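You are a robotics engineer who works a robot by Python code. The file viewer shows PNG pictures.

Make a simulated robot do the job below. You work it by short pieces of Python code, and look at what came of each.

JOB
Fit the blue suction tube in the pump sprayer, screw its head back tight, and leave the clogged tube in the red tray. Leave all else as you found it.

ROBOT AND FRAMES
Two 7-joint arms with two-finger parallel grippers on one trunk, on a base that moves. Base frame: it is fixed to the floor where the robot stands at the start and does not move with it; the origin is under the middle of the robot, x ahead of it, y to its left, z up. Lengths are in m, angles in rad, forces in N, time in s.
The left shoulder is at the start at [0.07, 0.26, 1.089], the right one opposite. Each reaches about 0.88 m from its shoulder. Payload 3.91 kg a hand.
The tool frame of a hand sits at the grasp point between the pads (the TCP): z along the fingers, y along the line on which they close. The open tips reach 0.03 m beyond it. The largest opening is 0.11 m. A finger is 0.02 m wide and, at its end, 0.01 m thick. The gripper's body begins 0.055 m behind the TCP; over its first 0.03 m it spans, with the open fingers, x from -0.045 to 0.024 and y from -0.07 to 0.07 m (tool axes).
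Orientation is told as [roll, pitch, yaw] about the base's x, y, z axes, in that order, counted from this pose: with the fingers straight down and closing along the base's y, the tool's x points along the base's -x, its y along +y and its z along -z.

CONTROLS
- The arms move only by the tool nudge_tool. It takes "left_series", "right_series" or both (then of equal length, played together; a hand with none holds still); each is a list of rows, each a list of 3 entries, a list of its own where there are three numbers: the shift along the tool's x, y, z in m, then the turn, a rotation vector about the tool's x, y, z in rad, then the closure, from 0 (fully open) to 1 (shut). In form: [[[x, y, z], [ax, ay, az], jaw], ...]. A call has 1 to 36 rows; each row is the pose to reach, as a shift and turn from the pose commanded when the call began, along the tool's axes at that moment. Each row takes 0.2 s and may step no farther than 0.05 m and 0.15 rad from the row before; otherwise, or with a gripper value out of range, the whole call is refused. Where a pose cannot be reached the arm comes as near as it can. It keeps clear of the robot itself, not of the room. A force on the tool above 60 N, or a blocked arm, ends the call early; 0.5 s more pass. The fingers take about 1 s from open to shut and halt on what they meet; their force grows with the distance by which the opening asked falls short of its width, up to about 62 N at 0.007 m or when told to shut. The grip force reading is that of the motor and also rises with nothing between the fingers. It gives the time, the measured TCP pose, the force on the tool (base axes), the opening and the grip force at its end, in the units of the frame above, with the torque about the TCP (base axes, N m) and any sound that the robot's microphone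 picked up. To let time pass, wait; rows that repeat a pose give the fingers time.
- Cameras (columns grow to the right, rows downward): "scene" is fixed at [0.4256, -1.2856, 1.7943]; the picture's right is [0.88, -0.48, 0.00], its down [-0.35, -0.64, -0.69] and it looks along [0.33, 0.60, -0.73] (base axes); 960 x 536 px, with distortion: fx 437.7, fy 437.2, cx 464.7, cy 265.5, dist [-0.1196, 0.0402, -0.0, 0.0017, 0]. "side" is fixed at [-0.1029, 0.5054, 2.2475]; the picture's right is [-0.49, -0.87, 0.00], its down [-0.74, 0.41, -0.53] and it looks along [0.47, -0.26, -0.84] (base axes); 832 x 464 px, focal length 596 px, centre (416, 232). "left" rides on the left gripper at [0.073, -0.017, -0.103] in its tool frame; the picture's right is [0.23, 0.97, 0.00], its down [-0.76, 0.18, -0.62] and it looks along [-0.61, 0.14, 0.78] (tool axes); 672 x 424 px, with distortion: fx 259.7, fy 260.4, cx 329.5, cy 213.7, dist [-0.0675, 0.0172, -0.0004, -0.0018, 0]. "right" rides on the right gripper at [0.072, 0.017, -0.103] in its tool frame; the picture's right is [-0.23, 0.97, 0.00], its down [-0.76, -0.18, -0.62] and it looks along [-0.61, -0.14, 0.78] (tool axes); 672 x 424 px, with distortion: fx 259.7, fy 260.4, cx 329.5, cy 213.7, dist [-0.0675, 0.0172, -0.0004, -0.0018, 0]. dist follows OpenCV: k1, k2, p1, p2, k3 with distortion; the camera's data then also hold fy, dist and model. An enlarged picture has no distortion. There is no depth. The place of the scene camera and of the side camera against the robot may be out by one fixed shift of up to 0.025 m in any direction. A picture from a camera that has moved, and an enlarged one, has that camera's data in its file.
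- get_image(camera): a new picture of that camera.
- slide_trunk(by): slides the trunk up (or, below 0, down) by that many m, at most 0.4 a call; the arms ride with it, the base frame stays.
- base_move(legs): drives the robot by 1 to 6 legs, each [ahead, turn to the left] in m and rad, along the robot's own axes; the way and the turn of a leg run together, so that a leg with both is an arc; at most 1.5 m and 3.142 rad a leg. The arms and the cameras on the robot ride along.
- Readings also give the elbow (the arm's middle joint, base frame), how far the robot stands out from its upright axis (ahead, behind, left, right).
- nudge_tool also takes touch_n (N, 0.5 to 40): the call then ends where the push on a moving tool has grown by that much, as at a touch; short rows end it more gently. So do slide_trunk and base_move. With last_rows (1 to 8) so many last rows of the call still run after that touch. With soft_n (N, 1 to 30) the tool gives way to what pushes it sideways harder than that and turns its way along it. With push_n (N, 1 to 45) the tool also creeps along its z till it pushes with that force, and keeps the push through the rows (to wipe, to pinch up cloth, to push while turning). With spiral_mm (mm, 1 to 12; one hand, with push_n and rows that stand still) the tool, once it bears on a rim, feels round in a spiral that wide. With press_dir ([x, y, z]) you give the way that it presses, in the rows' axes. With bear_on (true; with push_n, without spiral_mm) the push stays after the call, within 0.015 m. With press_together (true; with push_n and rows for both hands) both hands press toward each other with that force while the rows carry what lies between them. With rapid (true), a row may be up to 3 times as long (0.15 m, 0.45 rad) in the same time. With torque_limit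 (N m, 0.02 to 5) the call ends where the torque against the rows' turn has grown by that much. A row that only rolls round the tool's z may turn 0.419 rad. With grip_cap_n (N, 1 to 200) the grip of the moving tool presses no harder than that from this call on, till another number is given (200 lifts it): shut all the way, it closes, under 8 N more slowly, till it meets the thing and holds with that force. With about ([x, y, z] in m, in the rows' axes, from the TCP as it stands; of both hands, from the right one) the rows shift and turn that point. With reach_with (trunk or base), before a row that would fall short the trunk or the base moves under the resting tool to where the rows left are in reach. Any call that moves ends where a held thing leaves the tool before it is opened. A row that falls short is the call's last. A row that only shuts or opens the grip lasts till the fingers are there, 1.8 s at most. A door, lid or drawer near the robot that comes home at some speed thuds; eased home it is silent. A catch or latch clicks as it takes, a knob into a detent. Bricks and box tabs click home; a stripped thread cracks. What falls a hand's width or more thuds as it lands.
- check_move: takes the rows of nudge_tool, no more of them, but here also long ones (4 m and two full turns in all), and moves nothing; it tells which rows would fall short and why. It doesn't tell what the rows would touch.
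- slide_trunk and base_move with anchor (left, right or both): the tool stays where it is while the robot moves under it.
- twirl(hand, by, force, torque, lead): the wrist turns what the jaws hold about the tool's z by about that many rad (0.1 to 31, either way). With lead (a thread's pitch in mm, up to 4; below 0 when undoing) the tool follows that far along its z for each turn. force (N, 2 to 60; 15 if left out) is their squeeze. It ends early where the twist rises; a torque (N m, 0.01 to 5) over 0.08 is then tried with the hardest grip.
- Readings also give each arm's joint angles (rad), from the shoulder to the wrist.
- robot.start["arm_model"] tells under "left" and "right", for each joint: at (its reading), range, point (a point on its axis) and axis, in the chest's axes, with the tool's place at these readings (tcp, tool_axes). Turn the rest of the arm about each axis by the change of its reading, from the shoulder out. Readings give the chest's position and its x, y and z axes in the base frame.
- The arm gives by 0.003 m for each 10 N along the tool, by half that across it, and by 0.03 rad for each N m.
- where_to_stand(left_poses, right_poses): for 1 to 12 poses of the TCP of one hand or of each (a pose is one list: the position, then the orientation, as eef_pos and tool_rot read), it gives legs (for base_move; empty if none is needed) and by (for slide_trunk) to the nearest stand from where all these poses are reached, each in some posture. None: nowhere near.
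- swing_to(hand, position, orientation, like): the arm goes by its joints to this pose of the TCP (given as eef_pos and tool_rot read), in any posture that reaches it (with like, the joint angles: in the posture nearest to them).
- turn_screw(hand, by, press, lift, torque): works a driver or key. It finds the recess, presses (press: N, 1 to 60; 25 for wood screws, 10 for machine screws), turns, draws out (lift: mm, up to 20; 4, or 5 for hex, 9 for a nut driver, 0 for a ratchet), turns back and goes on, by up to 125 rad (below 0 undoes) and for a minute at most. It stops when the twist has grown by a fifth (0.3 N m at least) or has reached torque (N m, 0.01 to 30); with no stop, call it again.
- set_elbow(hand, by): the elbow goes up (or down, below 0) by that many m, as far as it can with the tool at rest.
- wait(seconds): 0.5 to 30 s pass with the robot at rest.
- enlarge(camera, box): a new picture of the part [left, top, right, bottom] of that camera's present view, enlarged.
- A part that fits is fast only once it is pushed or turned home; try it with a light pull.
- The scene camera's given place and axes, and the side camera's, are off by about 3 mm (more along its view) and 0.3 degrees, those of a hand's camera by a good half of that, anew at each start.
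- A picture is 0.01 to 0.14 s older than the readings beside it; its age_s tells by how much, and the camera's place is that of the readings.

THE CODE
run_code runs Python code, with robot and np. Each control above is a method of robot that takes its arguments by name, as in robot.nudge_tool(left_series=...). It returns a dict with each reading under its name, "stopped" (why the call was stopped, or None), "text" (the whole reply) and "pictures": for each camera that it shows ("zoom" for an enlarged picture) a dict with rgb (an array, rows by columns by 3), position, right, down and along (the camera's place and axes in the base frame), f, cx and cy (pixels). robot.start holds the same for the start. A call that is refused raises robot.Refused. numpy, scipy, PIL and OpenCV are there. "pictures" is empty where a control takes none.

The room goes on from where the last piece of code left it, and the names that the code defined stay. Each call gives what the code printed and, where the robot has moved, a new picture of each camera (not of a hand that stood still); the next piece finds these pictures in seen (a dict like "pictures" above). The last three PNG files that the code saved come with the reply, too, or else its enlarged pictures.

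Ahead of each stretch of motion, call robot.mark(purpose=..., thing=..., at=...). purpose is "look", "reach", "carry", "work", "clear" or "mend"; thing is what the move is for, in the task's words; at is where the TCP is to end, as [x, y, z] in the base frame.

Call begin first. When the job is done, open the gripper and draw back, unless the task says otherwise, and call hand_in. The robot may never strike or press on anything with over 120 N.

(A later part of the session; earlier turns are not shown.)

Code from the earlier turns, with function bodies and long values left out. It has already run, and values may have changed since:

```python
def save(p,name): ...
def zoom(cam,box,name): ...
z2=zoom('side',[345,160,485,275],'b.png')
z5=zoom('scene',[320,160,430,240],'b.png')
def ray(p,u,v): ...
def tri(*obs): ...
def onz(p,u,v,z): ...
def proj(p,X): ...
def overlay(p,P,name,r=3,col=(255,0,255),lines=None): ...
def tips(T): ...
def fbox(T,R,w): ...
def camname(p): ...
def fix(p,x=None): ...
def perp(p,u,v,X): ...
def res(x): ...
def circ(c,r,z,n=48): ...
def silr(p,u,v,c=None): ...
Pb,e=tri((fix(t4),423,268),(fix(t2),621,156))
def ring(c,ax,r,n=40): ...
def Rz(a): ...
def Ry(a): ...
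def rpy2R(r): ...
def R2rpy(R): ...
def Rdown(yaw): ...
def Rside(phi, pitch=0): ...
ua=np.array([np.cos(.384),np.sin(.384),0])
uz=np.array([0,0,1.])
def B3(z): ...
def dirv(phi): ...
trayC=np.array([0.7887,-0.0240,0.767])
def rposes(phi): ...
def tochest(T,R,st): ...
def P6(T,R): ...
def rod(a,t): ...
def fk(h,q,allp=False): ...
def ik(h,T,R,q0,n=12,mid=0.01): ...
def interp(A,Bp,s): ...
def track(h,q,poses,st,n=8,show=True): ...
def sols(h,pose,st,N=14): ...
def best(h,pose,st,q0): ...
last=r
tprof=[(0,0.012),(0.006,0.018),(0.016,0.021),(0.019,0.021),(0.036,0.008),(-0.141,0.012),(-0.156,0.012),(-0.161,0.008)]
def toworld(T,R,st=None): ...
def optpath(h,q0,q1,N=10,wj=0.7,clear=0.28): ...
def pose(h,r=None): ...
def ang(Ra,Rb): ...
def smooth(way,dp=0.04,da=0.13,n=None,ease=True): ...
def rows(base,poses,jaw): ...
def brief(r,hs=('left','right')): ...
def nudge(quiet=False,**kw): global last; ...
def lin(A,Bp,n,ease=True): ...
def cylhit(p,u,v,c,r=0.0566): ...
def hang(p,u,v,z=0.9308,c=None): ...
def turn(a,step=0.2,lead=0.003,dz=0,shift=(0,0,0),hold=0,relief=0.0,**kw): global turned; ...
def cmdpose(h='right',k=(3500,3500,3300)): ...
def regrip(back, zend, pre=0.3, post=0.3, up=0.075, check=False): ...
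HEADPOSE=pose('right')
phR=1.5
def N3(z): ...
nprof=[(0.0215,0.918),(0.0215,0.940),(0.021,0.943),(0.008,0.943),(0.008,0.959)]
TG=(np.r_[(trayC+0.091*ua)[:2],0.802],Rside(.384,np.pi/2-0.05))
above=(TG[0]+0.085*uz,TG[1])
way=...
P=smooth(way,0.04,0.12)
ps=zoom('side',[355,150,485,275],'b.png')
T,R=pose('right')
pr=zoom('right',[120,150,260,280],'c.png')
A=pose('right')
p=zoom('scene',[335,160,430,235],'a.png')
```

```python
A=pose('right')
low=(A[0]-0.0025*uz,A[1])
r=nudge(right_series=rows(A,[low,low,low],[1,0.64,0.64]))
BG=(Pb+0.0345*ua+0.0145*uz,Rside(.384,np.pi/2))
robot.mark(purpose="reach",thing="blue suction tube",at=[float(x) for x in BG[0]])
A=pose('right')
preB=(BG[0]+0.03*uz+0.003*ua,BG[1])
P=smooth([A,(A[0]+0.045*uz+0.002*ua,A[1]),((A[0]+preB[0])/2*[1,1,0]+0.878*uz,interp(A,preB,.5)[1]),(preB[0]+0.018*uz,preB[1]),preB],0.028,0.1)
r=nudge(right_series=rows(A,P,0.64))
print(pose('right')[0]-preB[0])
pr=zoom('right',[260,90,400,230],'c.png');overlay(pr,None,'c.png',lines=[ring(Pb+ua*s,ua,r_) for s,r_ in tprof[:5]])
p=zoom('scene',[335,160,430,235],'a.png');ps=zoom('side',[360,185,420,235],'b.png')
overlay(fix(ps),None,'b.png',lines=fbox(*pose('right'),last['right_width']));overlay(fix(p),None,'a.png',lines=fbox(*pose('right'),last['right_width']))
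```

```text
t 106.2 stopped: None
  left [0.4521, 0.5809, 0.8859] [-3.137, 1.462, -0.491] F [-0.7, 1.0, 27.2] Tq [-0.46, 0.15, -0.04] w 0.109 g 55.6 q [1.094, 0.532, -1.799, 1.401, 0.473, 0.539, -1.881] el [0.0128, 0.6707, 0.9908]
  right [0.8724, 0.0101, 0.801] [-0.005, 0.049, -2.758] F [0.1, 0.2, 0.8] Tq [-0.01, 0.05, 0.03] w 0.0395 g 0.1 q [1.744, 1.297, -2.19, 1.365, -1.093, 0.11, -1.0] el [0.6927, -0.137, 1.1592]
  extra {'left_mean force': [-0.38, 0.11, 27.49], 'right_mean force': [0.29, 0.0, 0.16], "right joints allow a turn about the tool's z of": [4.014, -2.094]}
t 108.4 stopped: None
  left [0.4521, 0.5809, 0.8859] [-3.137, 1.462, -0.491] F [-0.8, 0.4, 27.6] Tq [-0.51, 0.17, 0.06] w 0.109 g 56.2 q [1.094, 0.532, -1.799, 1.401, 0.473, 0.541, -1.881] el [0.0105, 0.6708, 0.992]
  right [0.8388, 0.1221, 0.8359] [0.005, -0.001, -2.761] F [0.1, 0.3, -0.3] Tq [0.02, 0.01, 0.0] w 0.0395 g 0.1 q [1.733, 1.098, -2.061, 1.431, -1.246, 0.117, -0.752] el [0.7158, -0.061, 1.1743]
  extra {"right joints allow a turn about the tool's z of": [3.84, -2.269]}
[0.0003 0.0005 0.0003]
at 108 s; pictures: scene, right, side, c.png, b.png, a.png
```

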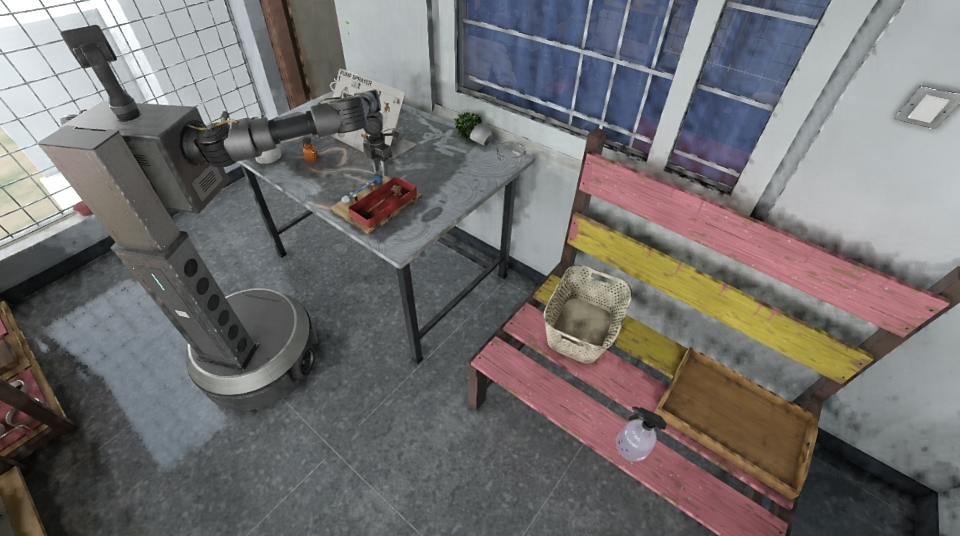

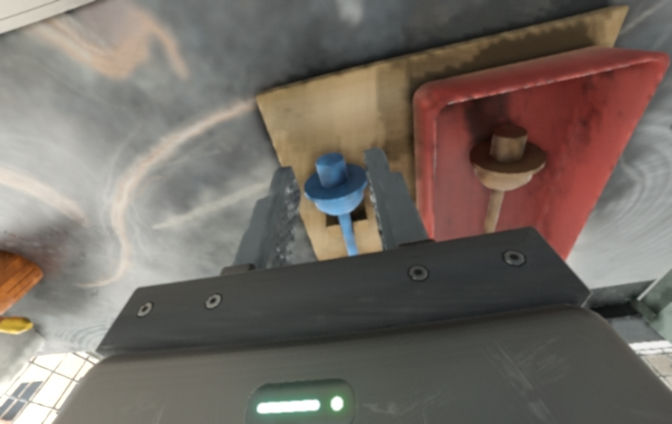

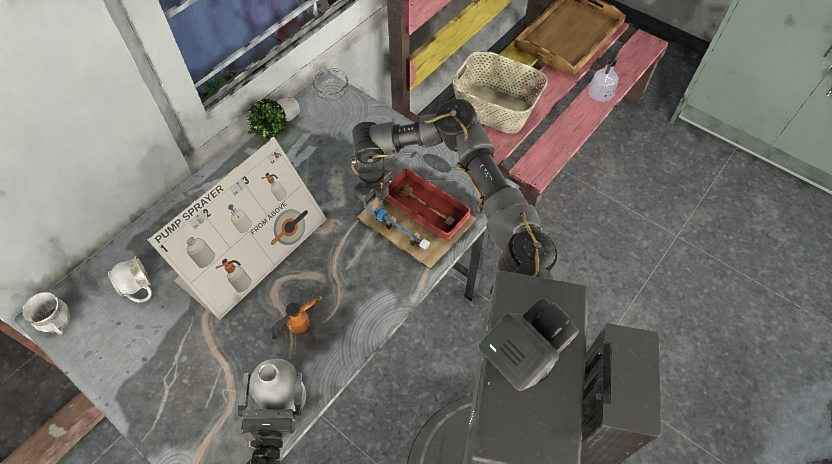

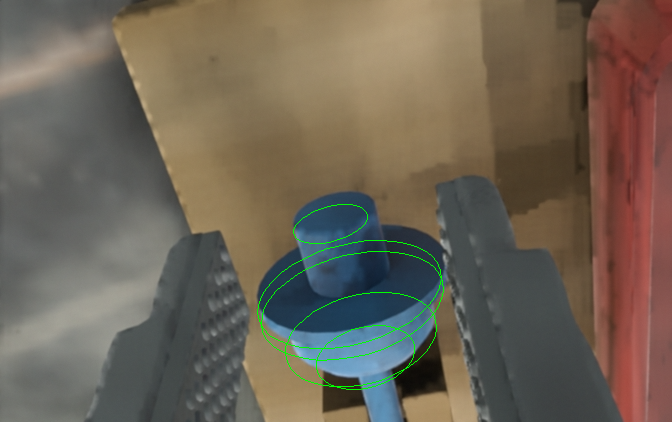

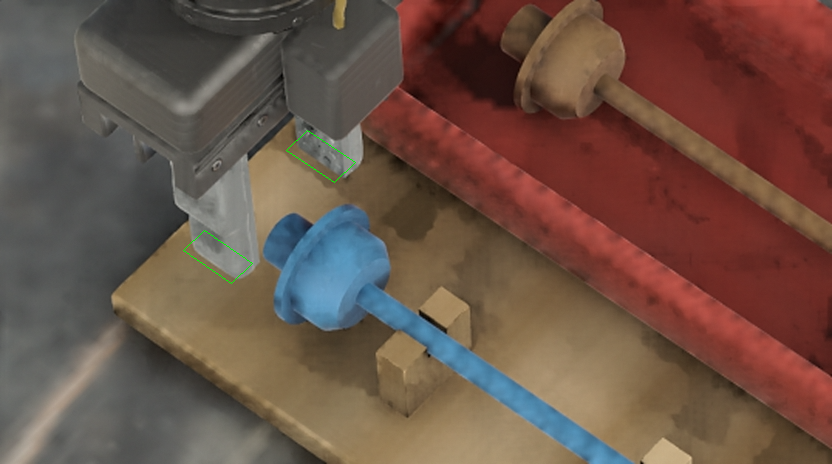

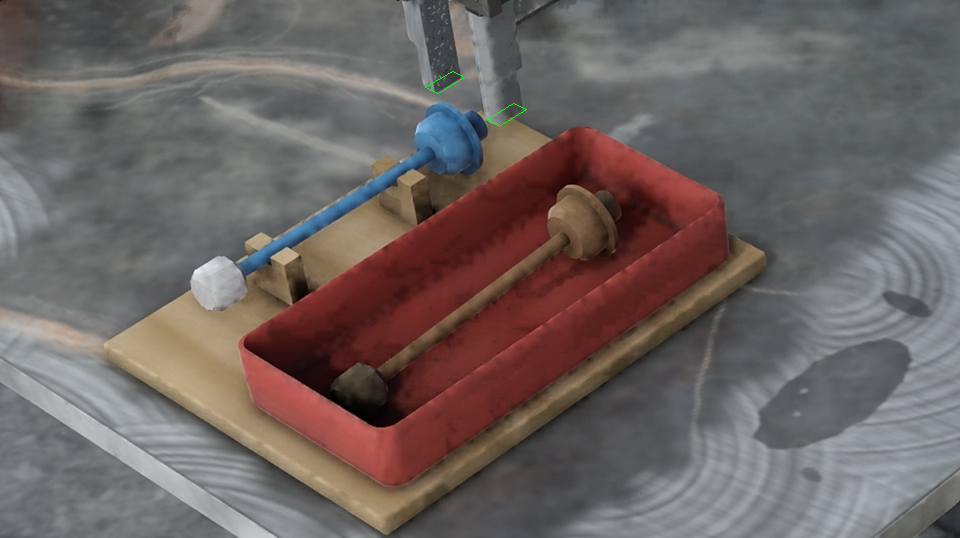

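```python
A=pose('right');BG=(Pb+0.0338*ua+0.0145*uz,Rside(.384,np.pi/2))
r=nudge(right_series=rows(A,lin(A,BG,4),[0.64,0.66,0.7,0.7]))
print(pose('right')[0]-BG[0])
pr=zoom('right',[270,130,390,230],'a.png');ps=zoom('side',[360,185,420,235],'b.png');p=zoom('scene',[360,165,400,195],'c.png')
```

```text
t 109.7 stopped: None
  left [0.4521, 0.5809, 0.8859] [-3.137, 1.462, -0.491] F [0.7, 0.4, 27.1] Tq [-0.5, 0.17, 0.0] w 0.109 g 55.6 q [1.094, 0.532, -1.799, 1.401, 0.473, 0.539, -1.881] el [0.0105, 0.6708, 0.992]
  right [0.8353, 0.1199, 0.8053] [0.0, 0.0, -2.755] F [0.4, 0.1, 0.3] Tq [0.03, -0.02, 0.04] w 0.0336 g 0.1 q [1.658, 1.096, -2.059, 1.426, -1.171, 0.098, -0.752] el [0.7141, -0.0598, 1.1587]
  extra {"right joints allow a turn about the tool's z of": [3.84, -2.269]}
[ 0.0003 -0.0003 -0.0003]
at 110 s; pictures: scene, right, side, a.png, b.png, c.png
```

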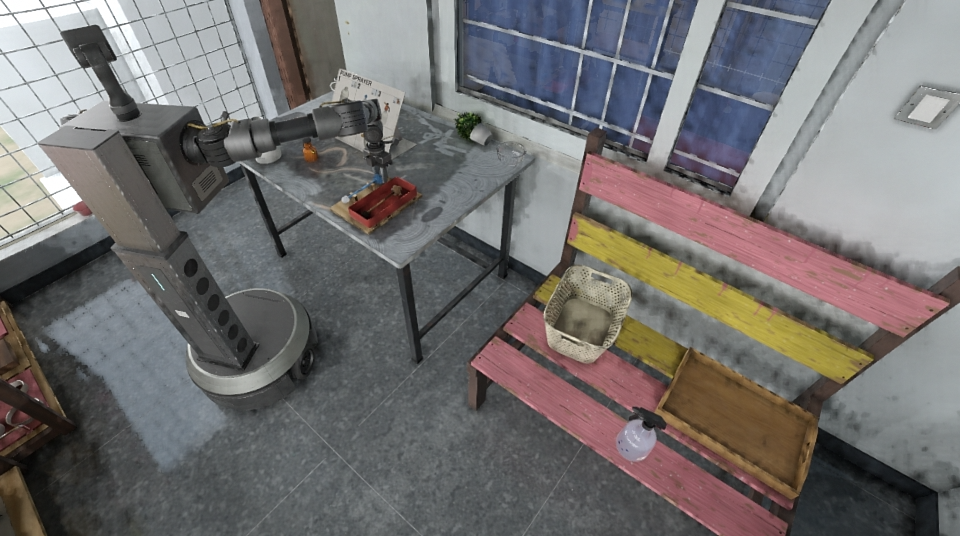

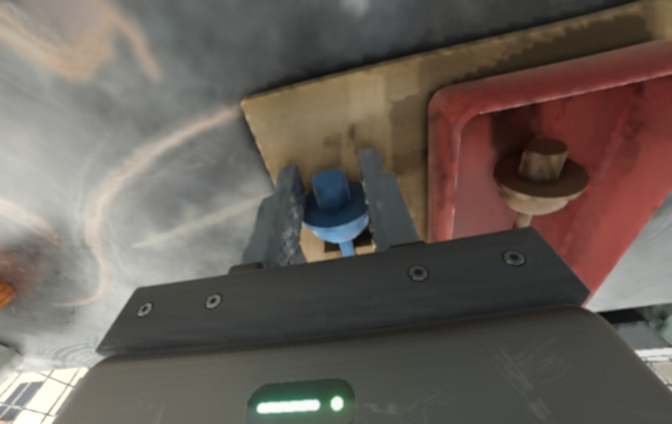

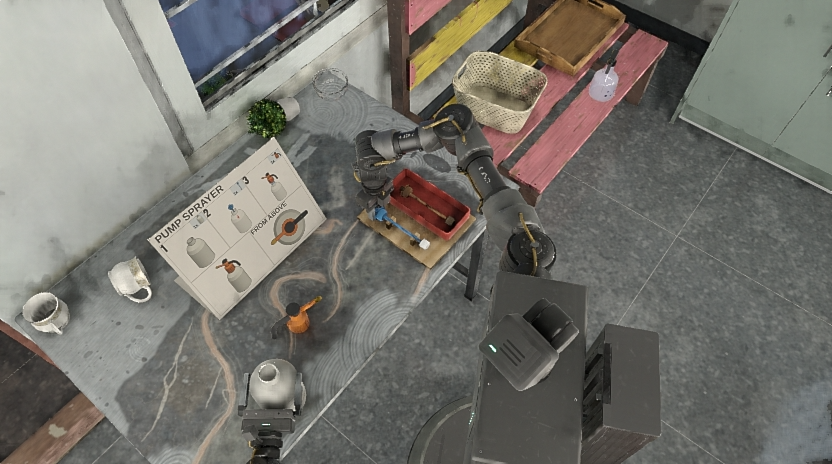

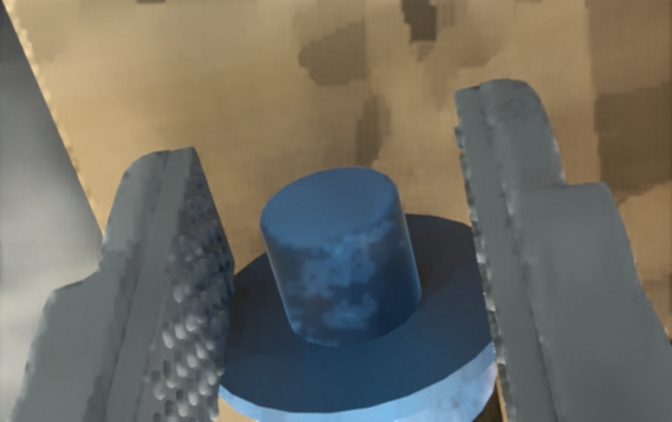

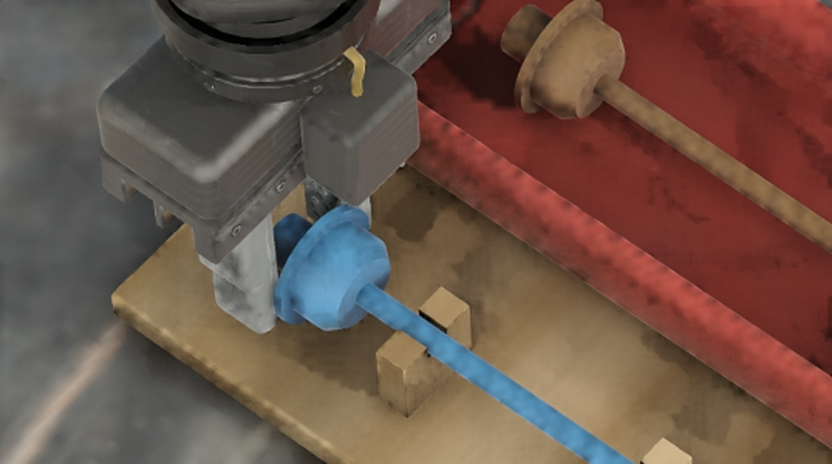

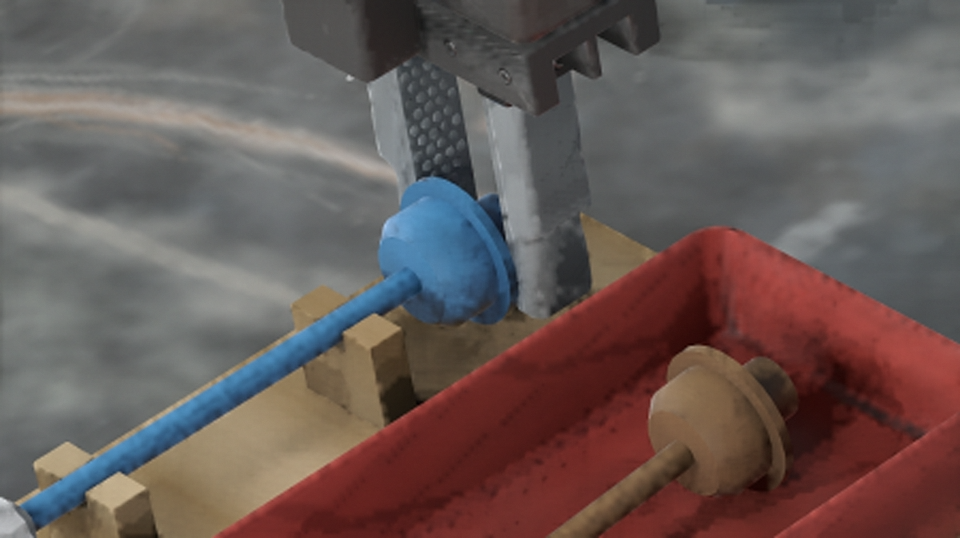

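```python
A=pose('right')
r=nudge(right_series=rows(A,[(A[0]+0.0007*ua,A[1])]*2,1),grip_cap_n=50)
blue_grip_pic=zoom('right',[270,130,390,230],'a.png')
if 0.014<r['right_width']<0.019:
    INS=(np.array([0.4652,0.5592,0.9551]),Rside(phR))
    robot.mark(purpose="carry",thing="blue suction tube",at=[float(x) for x in INS[0]])
    A=pose('right');top=(np.array([0.466,0.5588,1.150]),INS[1]);ab=(A[0]+0.06*uz,A[1])
    way=[A,(A[0]+0.03*uz,A[1]),ab,(np.array([0.70,0.35,1.07]),interp(top,ab,0.5)[1]),(top[0]+[0.05,-0.04,0.015],interp(top,ab,0.07)[1]),top]
    P=smooth(way,0.035,0.11)
    print(np.array([T+R@[-0.192,0,0.016] for T,R in P]).round(3))
    c=robot.check_move(right_series=rows(A,P+lin(top,INS,4),1));print(c['text'])
    if 'every row is in reach' in c['text']:
        r=nudge(right_series=rows(A,P,1))
        pr=zoom('right',[270,130,390,230],'a.png');pl=zoom('left',[240,0,480,200],'b.png');ps=zoom('side',[225,325,325,410],'c.png')
```

```text
t 111.2 stopped: None
  left [0.4521, 0.5809, 0.8859] [-3.137, 1.462, -0.491] F [0.1, 0.9, 28.1] Tq [-0.43, 0.12, 0.0] w 0.109 g 56.4 q [1.094, 0.532, -1.799, 1.401, 0.473, 0.541, -1.881] el [0.0105, 0.6708, 0.992]
  right [0.8357, 0.1198, 0.8036] [-0.003, -0.002, -2.751] F [-0.6, 0.0, -0.2] Tq [0.0, -0.06, 0.03] w 0.0156 g 51.1 q [1.656, 1.098, -2.058, 1.419, -1.171, 0.103, -0.763] el [0.7154, -0.0609, 1.1588]
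  extra {"right joints allow a turn about the tool's z of": [3.84, -2.269]}
[[0.658 0.047 0.805]
 [0.658 0.047 0.84 ]
 [0.657 0.05  0.872]
 [0.651 0.062 0.893]
 [0.644 0.079 0.907]
 [0.637 0.099 0.916]
 [0.629 0.122 0.921]
 [0.622 0.146 0.924]
 [0.616 0.172 0.925]
 [0.61  0.2   0.926]
 [0.605 0.227 0.926]
 [0.601 0.254 0.927]
 [0.598 0.28  0.928]
 [0.593 0.308 0.931]
 [0.585 0.337 0.937]
 [0.575 0.368 0.945]
 [0.563 0.4   0.953]
 [0.549 0.432 0.961]
 [0.533 0.465 0.968]
 [0.516 0.497 0.972]
 [0.497 0.53  0.972]
 [0.477 0.56  0.963]
 [0.467 0.575 0.958]]
every row is in reach
t 116.3 stopped: None
  left [0.4521, 0.5809, 0.8859] [-3.135, 1.461, -0.488] F [1.0, -0.2, 26.6] Tq [-0.51, 0.09, 0.01] w 0.109 g 55.9 q [1.094, 0.532, -1.799, 1.401, 0.475, 0.539, -1.881] el [0.0105, 0.6708, 0.992]
  right [0.4656, 0.5603, 1.151] [0.722, 1.564, -0.926] F [0.8, -0.1, -0.8] Tq [-0.01, 0.0, -0.02] w 0.0156 g 51.0 q [1.63, 0.499, -1.67, 2.136, 0.065, -1.007, -1.55] el [0.6818, 0.1658, 1.1755]
  extra {"right joints allow a turn about the tool's z of": [5.236, -1.745]}
at 116 s; pictures: scene, right, side, a.png, b.png, c.png
```

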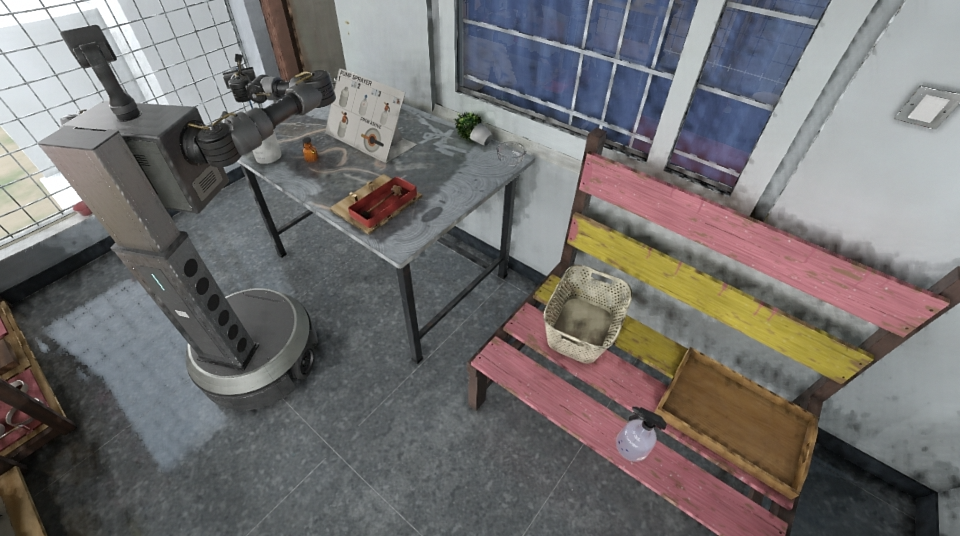

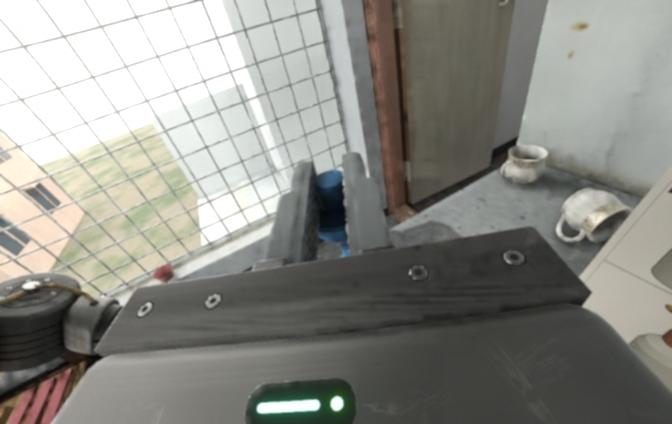

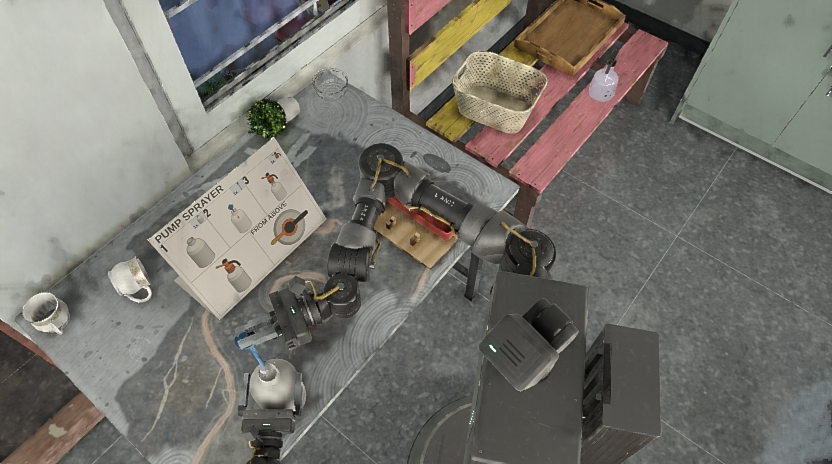

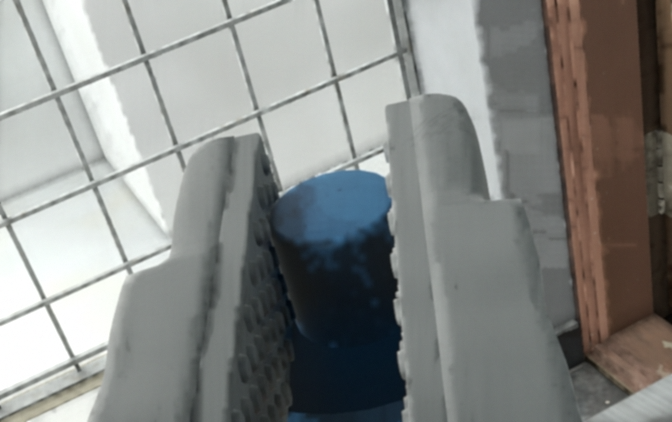

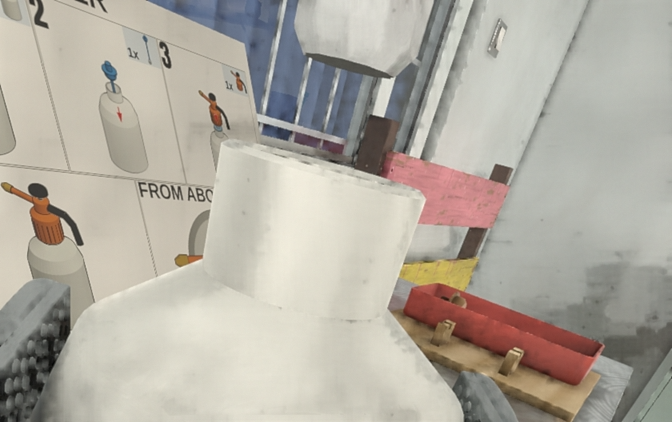

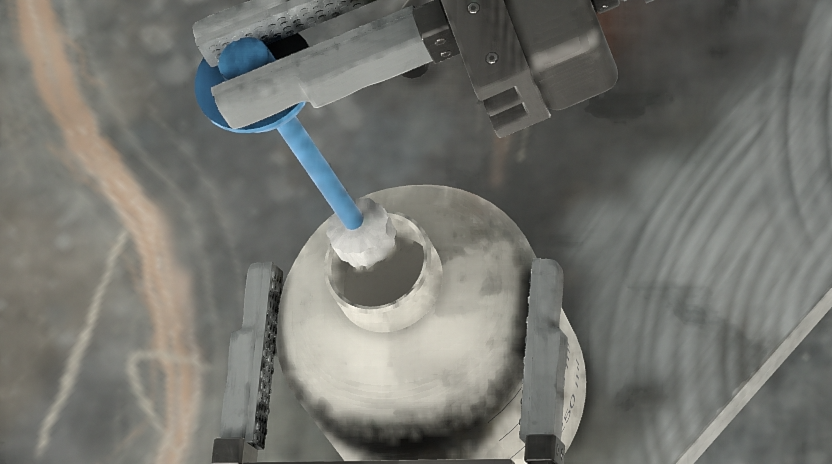

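```python
A=pose('right')
r=nudge(right_series=rows(A,[(A[0]-d*uz,A[1]) for d in np.linspace(0.005,0.035,7)],1),touch_n=3)
if r['stopped'] is None:
    A=pose('right')
    r=nudge(right_series=rows(A,lin(A,(np.array([0.4648,0.5593,0.979]),INS[1]),9),1))
pl=zoom('left',[240,0,480,200],'b.png');ps=zoom('side',[245,350,305,400],'c.png')
```

```text
t 118.4 stopped: None
  left [0.4521, 0.5809, 0.8859] [-3.136, 1.462, -0.492] F [0.5, 0.0, 27.6] Tq [-0.51, 0.15, 0.0] w 0.109 g 55.8 q [1.094, 0.532, -1.799, 1.401, 0.473, 0.539, -1.881] el [0.0105, 0.6708, 0.992]
  right [0.4651, 0.56, 1.1158] [0.55, 1.567, -1.096] F [0.0, 0.1, -0.9] Tq [0.0, -0.03, 0.0] w 0.0156 g 50.9 q [1.51, 0.492, -1.702, 2.128, 0.293, -0.99, -1.799] el [0.6795, 0.1646, 1.1282]
  extra {"right joints allow a turn about the tool's z of": [5.411, -1.571]}
t 120.5 stopped: None
  left [0.4521, 0.5809, 0.8859] [-3.136, 1.462, -0.492] F [0.6, -0.2, 27.9] Tq [-0.47, 0.14, 0.02] w 0.109 g 56.2 q [1.096, 0.532, -1.799, 1.403, 0.473, 0.539, -1.881] el [0.0105, 0.6708, 0.992]
  right [0.4657, 0.5602, 0.9782] [2.852, 1.567, 1.206] F [-0.6, 0.0, -0.5] Tq [0.02, -0.02, 0.0] w 0.0156 g 50.7 q [1.173, 0.438, -1.833, 1.974, 0.796, -0.744, -2.285] el [0.6533, 0.1608, 1.0124]
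  extra {"right joints allow a turn about the tool's z of": [5.76, -0.873]}
at 121 s; pictures: scene, right, side, b.png, c.png
```

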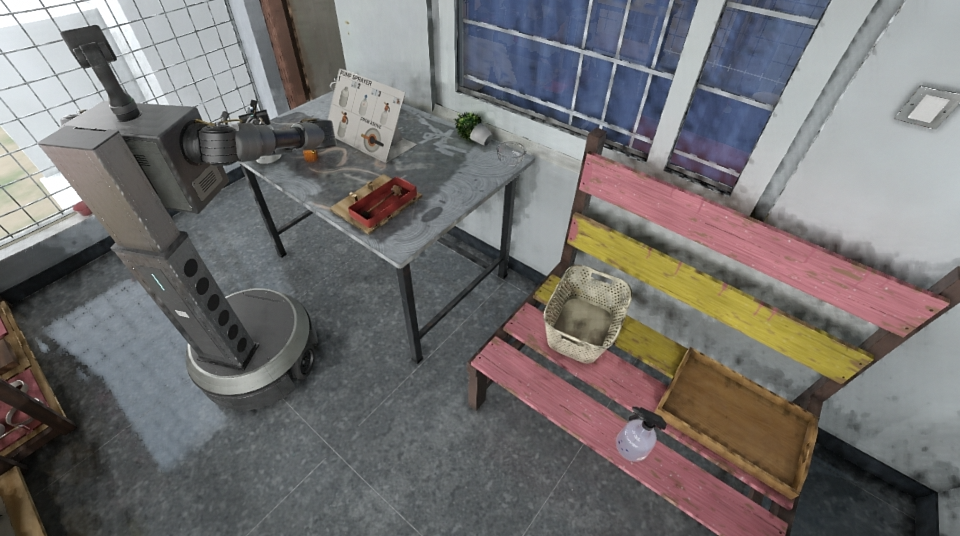

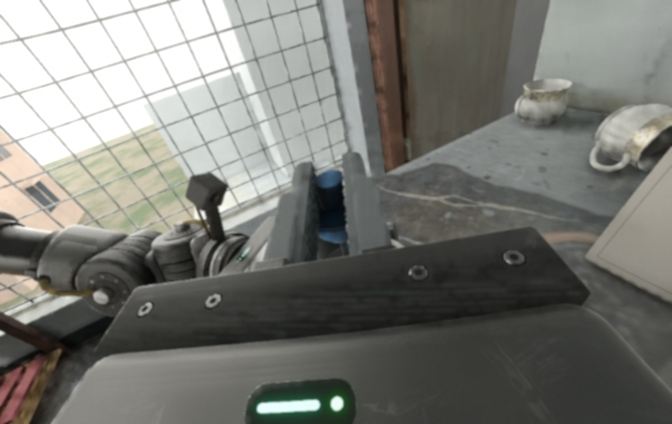

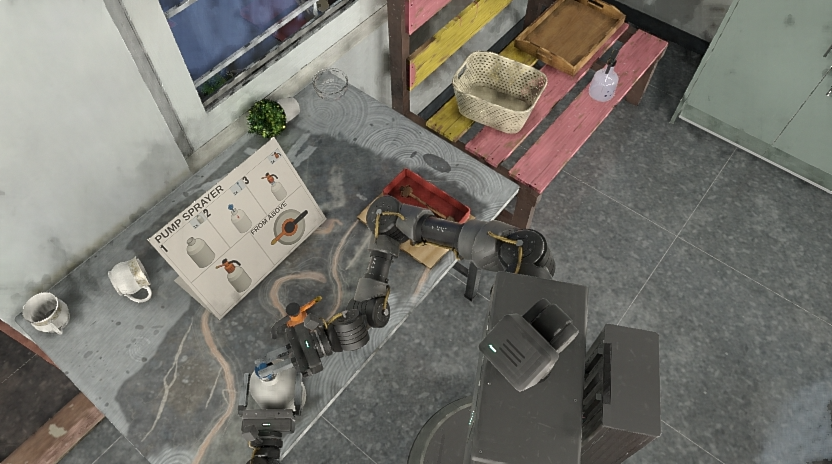

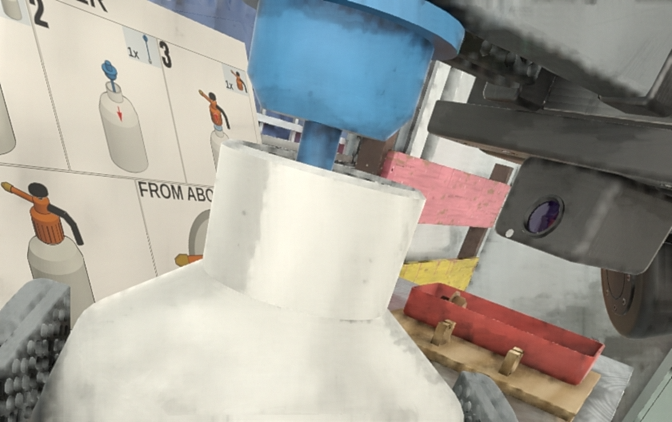

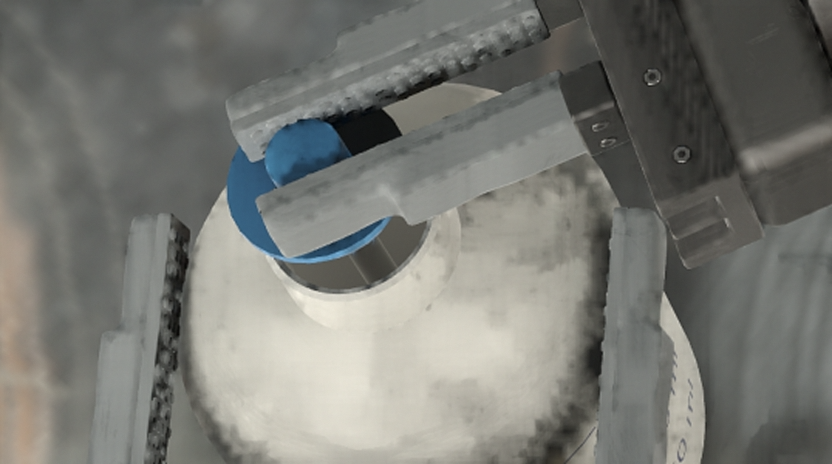

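```python
A=pose('right')
robot.mark(purpose="work",thing="blue suction tube",at=[float(x) for x in INS[0]])
ds=np.linspace(0.003,0.0255,9)
r=nudge(right_series=rows(A,[(A[0]-d*uz+min(1,(i+1)/2)*np.array([-0.001,-0.0014,0]),A[1]) for i,d in enumerate(ds)],1),touch_n=9)
pl=zoom('left',[240,0,480,200],'b.png');ps=zoom('side',[245,350,305,400],'c.png')
```

```text
t 122.8 stopped: None
  left [0.4521, 0.5809, 0.8859] [-3.133, 1.463, -0.489] F [1.7, 0.6, 26.6] Tq [-0.45, 0.17, 0.02] w 0.109 g 56.4 q [1.094, 0.532, -1.799, 1.401, 0.473, 0.539, -1.88] el [0.0105, 0.6708, 0.992]
  right [0.4654, 0.559, 0.9543] [2.873, 1.56, 1.232] F [-0.1, 0.1, 4.9] Tq [0.1, -0.09, 0.03] w 0.0156 g 50.6 q [1.119, 0.429, -1.845, 1.93, 0.834, -0.688, -2.316] el [0.6455, 0.1539, 0.991]
  extra {"right joints allow a turn about the tool's z of": [5.934, -0.873]}
at 123 s; pictures: scene, right, side, b.png, c.png
```

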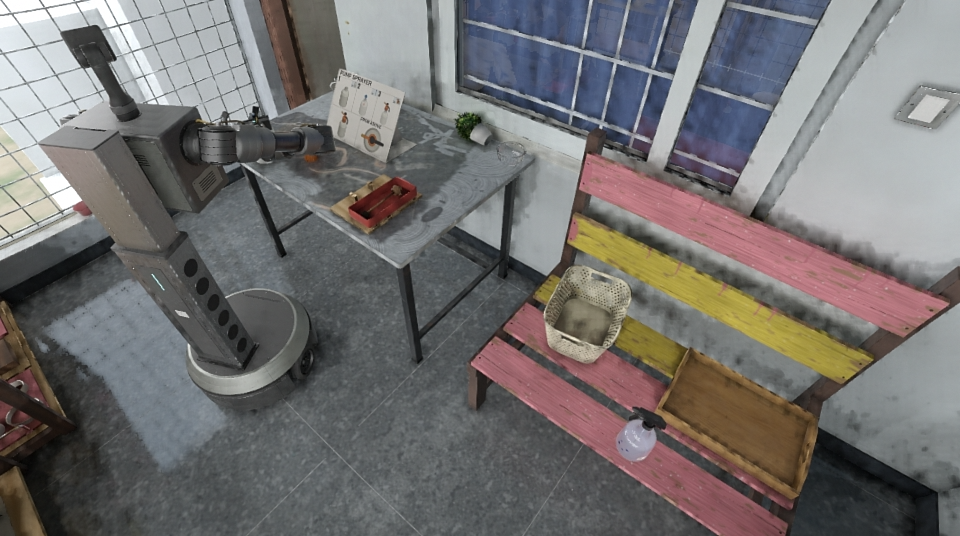

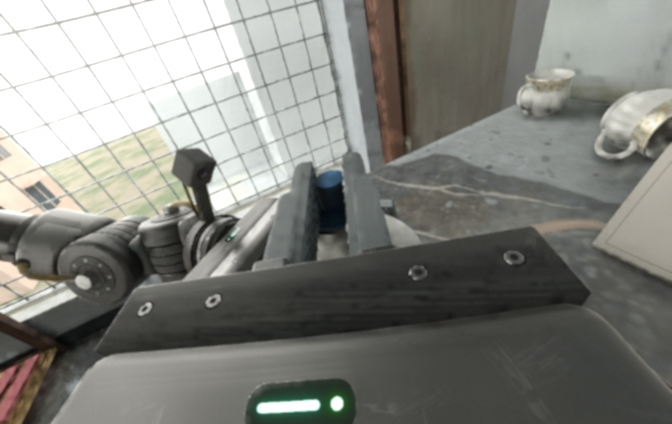

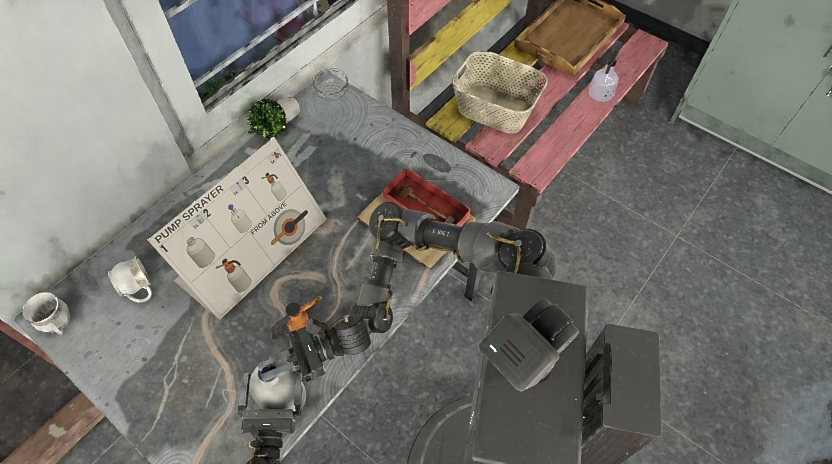

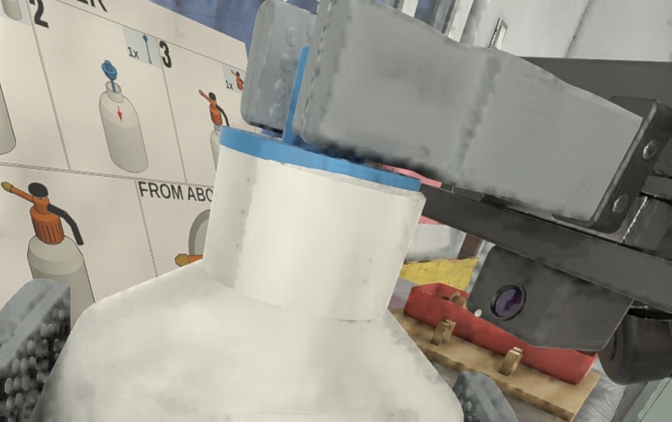

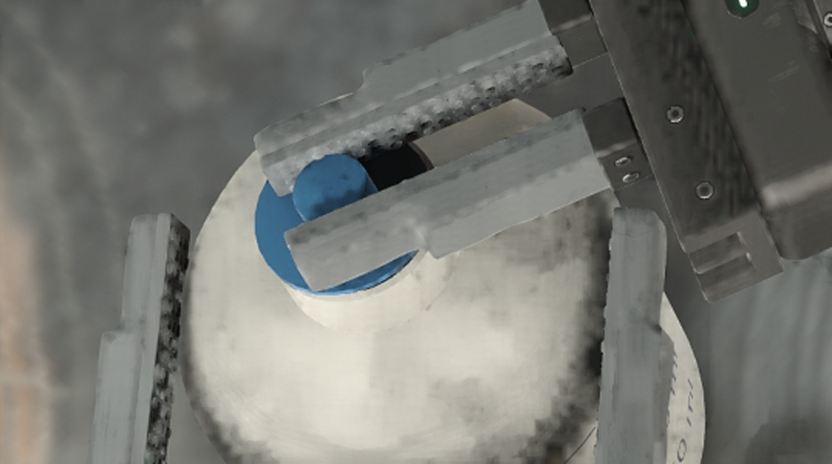

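```python
A=pose('right')
robot.mark(purpose="clear",thing="blue suction tube",at=[float(x) for x in A[0]-0.05*dirv(phR)+0.01*uz])
r=nudge(quiet=True,right_series=rows(A,[(A[0]+0.001*uz,A[1])]*2,0.62))
robot.mark(purpose="reach",thing="sprayer head",at=[float(x) for x in HEADPOSE[0]])
A=pose('right');RH=Rdown(-0.72)
pre=(A[0]-0.055*dirv(phR)+0.012*uz,A[1]);up=(HEADPOSE[0]+0.095*uz,RH)
way=[A,(A[0]-0.03*dirv(phR)+0.005*uz,A[1]),(pre[0]+[0.005,0,0],interp(pre,up,0.04)[1]),(np.array([0.565,0.455,0.985]),interp(pre,up,0.55)[1]),up]
P=smooth(way,0.03,0.13)
jaw=np.r_[[0.62]*3,np.linspace(0.62,0.27,len(P)-3)]
c=robot.check_move(right_series=rows(A,P,jaw));print(c['text'])
if 'every row is in reach' in c['text']:
    r=nudge(right_series=rows(A,P,jaw))
    H=HEADPOSE[0][:2];hprof=[(0.0278,0.75),(0.0278,0.796),(0.0188,0.839),(0.0188,0.8465)]
    hl=[np.r_[H,0.82]+0.08*dirv(-0.704-0.73),np.r_[H,0.82]-0.05*dirv(-0.704-0.73)]
    pr=zoom('right',[220,20,460,200],'a.png');overlay(pr,None,'a.png',lines=[circ(H,r_,z) for r_,z in hprof]+[hl])
    pl=zoom('left',[240,0,480,200],'b.png');ps=zoom('side',[235,345,315,425],'c.png');overlay(fix(ps),None,'c.png',lines=[circ([0.4656,0.5746],r_,z) for r_,z in nprof+[(0.0566,0.756),(0.0566,0.878)]])
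```

```text
every row is in reach
t 128.5 stopped: None
  left [0.452, 0.5809, 0.8859] [-3.135, 1.462, -0.49] F [0.9, -0.7, 27.6] Tq [-0.5, 0.14, 0.05] w 0.109 g 56.0 q [1.094, 0.532, -1.799, 1.401, 0.475, 0.539, -1.881] el [0.0105, 0.6708, 0.992]
  right [0.6348, 0.4627, 0.8917] [-0.01, 0.004, -0.722] F [1.1, -0.2, 0.0] Tq [-0.02, 0.03, 0.01] w 0.0803 g 0.0 q [1.855, 0.223, -2.222, 1.321, -1.063, 0.421, -2.014] el [0.6228, 0.2379, 1.2413]
  extra {"right joints allow a turn about the tool's z of": [5.236, -1.047]}
at 128 s; pictures: scene, right, side, a.png, b.png, c.png
```

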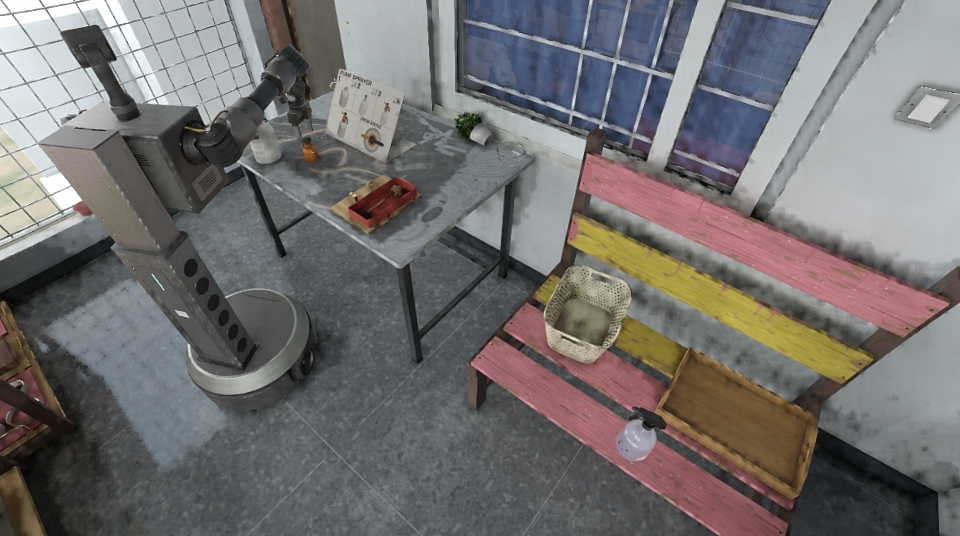

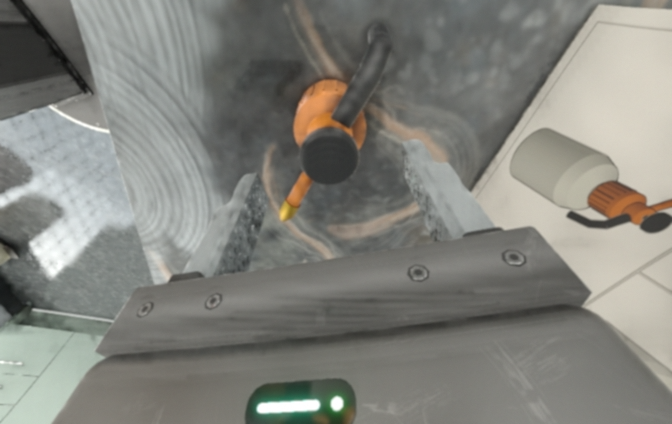

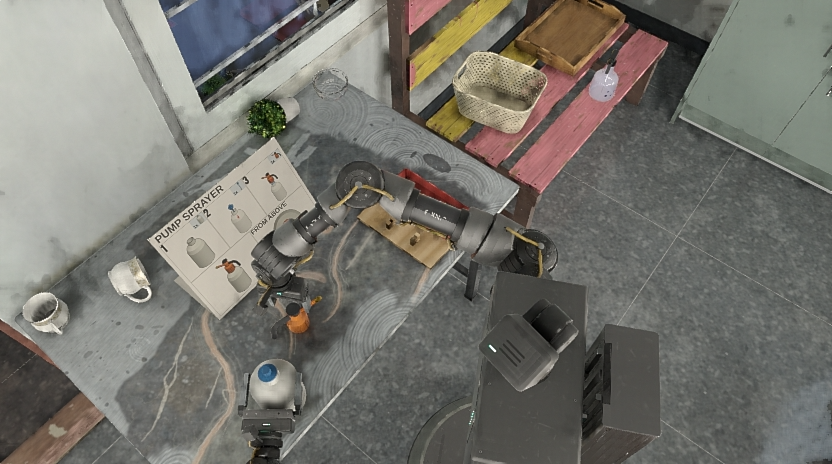

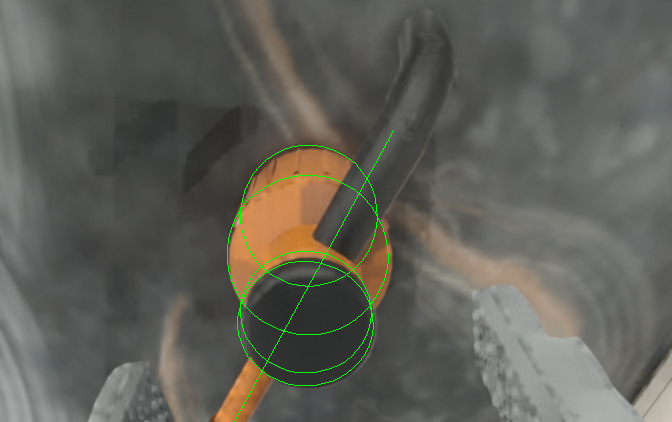

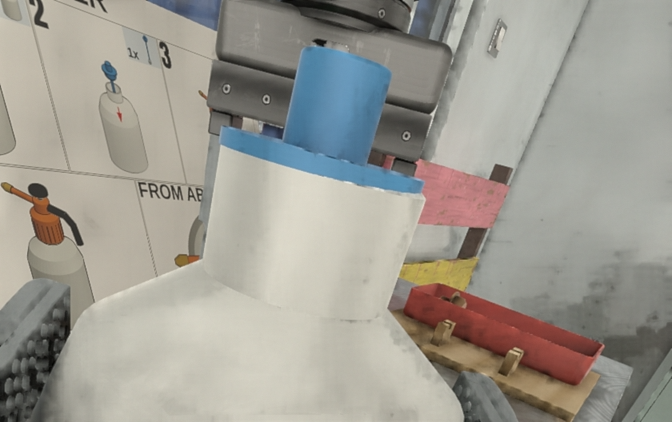

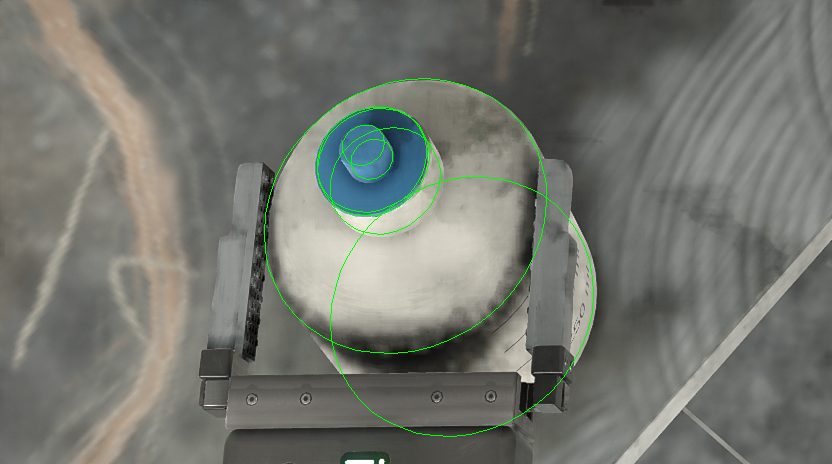

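```python
A=pose('right');G=(HEADPOSE[0]+0.0003*uz,Rdown(-0.78))
r=nudge(right_series=rows(A,lin(A,G,6),0.27))
print(pose('right')[0]-G[0])
assert r['stopped'] is None and np.linalg.norm(r['right_wrist_force'])<3
A=pose('right')
r=nudge(right_series=rows(A,[(A[0]+0.7*(G[0]-A[0]),A[1])]*2,1),grip_cap_n=200)
REL=r['right_tool_rot'][2]+0.704+0.73;GRIPH=pose('right')
assert 0.052<r['right_width']<0.058
B=np.array([0.4648,0.5737])
robot.mark(purpose="carry",thing="sprayer head",at=[float(x) for x in B3(0.978)])
A=pose('right');Y1=-0.45+REL
way=[A,(A[0]+0.11*uz,Rdown(-0.68)),(np.r_[(A[0][:2]*0.6+B*0.4),1.025],Rdown(-0.15)),(B3(1.035)+[0.012,-0.008,0],Rdown(Y1-0.03)),(B3(1.014),Rdown(Y1))]
P=smooth(way,0.03,0.12)
print(np.array([np.r_[np.linalg.norm(T[:2]-B),T[2]-0.047] for T,R in P]).round(3).tolist())
c=robot.check_move(right_series=rows(A,P,1));print(c['text'])
if 'every row is in reach' in c['text']:
    r=nudge(right_series=rows(A,P,1))
    pl=zoom('left',[240,0,480,200],'b.png');p=zoom('scene',[232,90,282,134],'c.png');pr=zoom('right',[250,20,410,140],'a.png')
```

```text
t 130.0 stopped: None
  left [0.452, 0.5809, 0.8859] [-3.135, 1.462, -0.49] F [0.5, -0.4, 27.7] Tq [-0.47, 0.15, -0.01] w 0.109 g 55.3 q [1.094, 0.532, -1.799, 1.403, 0.473, 0.539, -1.881] el [0.0105, 0.6708, 0.992]
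  right [0.6329, 0.4608, 0.7965] [0.006, -0.004, -0.77] F [-0.4, 0.7, 0.8] Tq [-0.03, 0.04, -0.04] w 0.0803 g 0.0 q [1.658, 0.215, -2.196, 1.236, -1.018, 0.265, -2.005] el [0.6266, 0.2476, 1.1684]
  extra {"right joints allow a turn about the tool's z of": [5.236, -1.222]}
[-0.0005 -0.0006 -0.0006]
t 132.1 stopped: None
  left [0.452, 0.5809, 0.8859] [-3.135, 1.464, -0.49] F [0.6, 0.0, 27.0] Tq [-0.49, 0.13, -0.03] w 0.109 g 55.4 q [1.096, 0.532, -1.799, 1.403, 0.473, 0.539, -1.881] el [0.0105, 0.6708, 0.992]
  right [0.6351, 0.4619, 0.7974] [0.01, -0.002, -0.769] F [0.4, -0.1, 0.7] Tq [0.06, -0.02, -0.03] w 0.0544 g 61.5 q [1.658, 0.216, -2.196, 1.237, -1.016, 0.262, -2.005] el [0.6264, 0.2484, 1.1699]
  extra {"right joints allow a turn about the tool's z of": [5.236, -1.222]}
[[0.204, 0.765], [0.204, 0.794], [0.204, 0.823], [0.204, 0.852], [0.201, 0.88], [0.191, 0.907], [0.176, 0.932], [0.158, 0.955], [0.137, 0.972], [0.117, 0.979], [0.089, 0.983], [0.06, 0.986], [0.031, 0.988], [0.006, 0.98], [0.0, 0.967]]
every row is in reach
t 135.5 stopped: None
  left [0.4521, 0.5809, 0.8859] [-3.135, 1.462, -0.49] F [0.6, 0.4, 27.7] Tq [-0.53, 0.11, 0.0] w 0.109 g 55.5 q [1.094, 0.532, -1.799, 1.403, 0.475, 0.541, -1.881] el [0.0105, 0.6708, 0.992]
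  right [0.4642, 0.575, 1.0122] [-0.004, 0.003, 0.204] F [-0.5, 0.6, -0.6] Tq [-0.03, 0.02, 0.0] w 0.0544 g 61.3 q [2.066, -0.239, -2.224, 1.07, -1.098, 0.789, -2.716] el [0.463, 0.3214, 1.3087]
  extra {"right joints allow a turn about the tool's z of": [5.934, -0.698]}
at 136 s; pictures: scene, right, side, b.png, c.png, a.png
```

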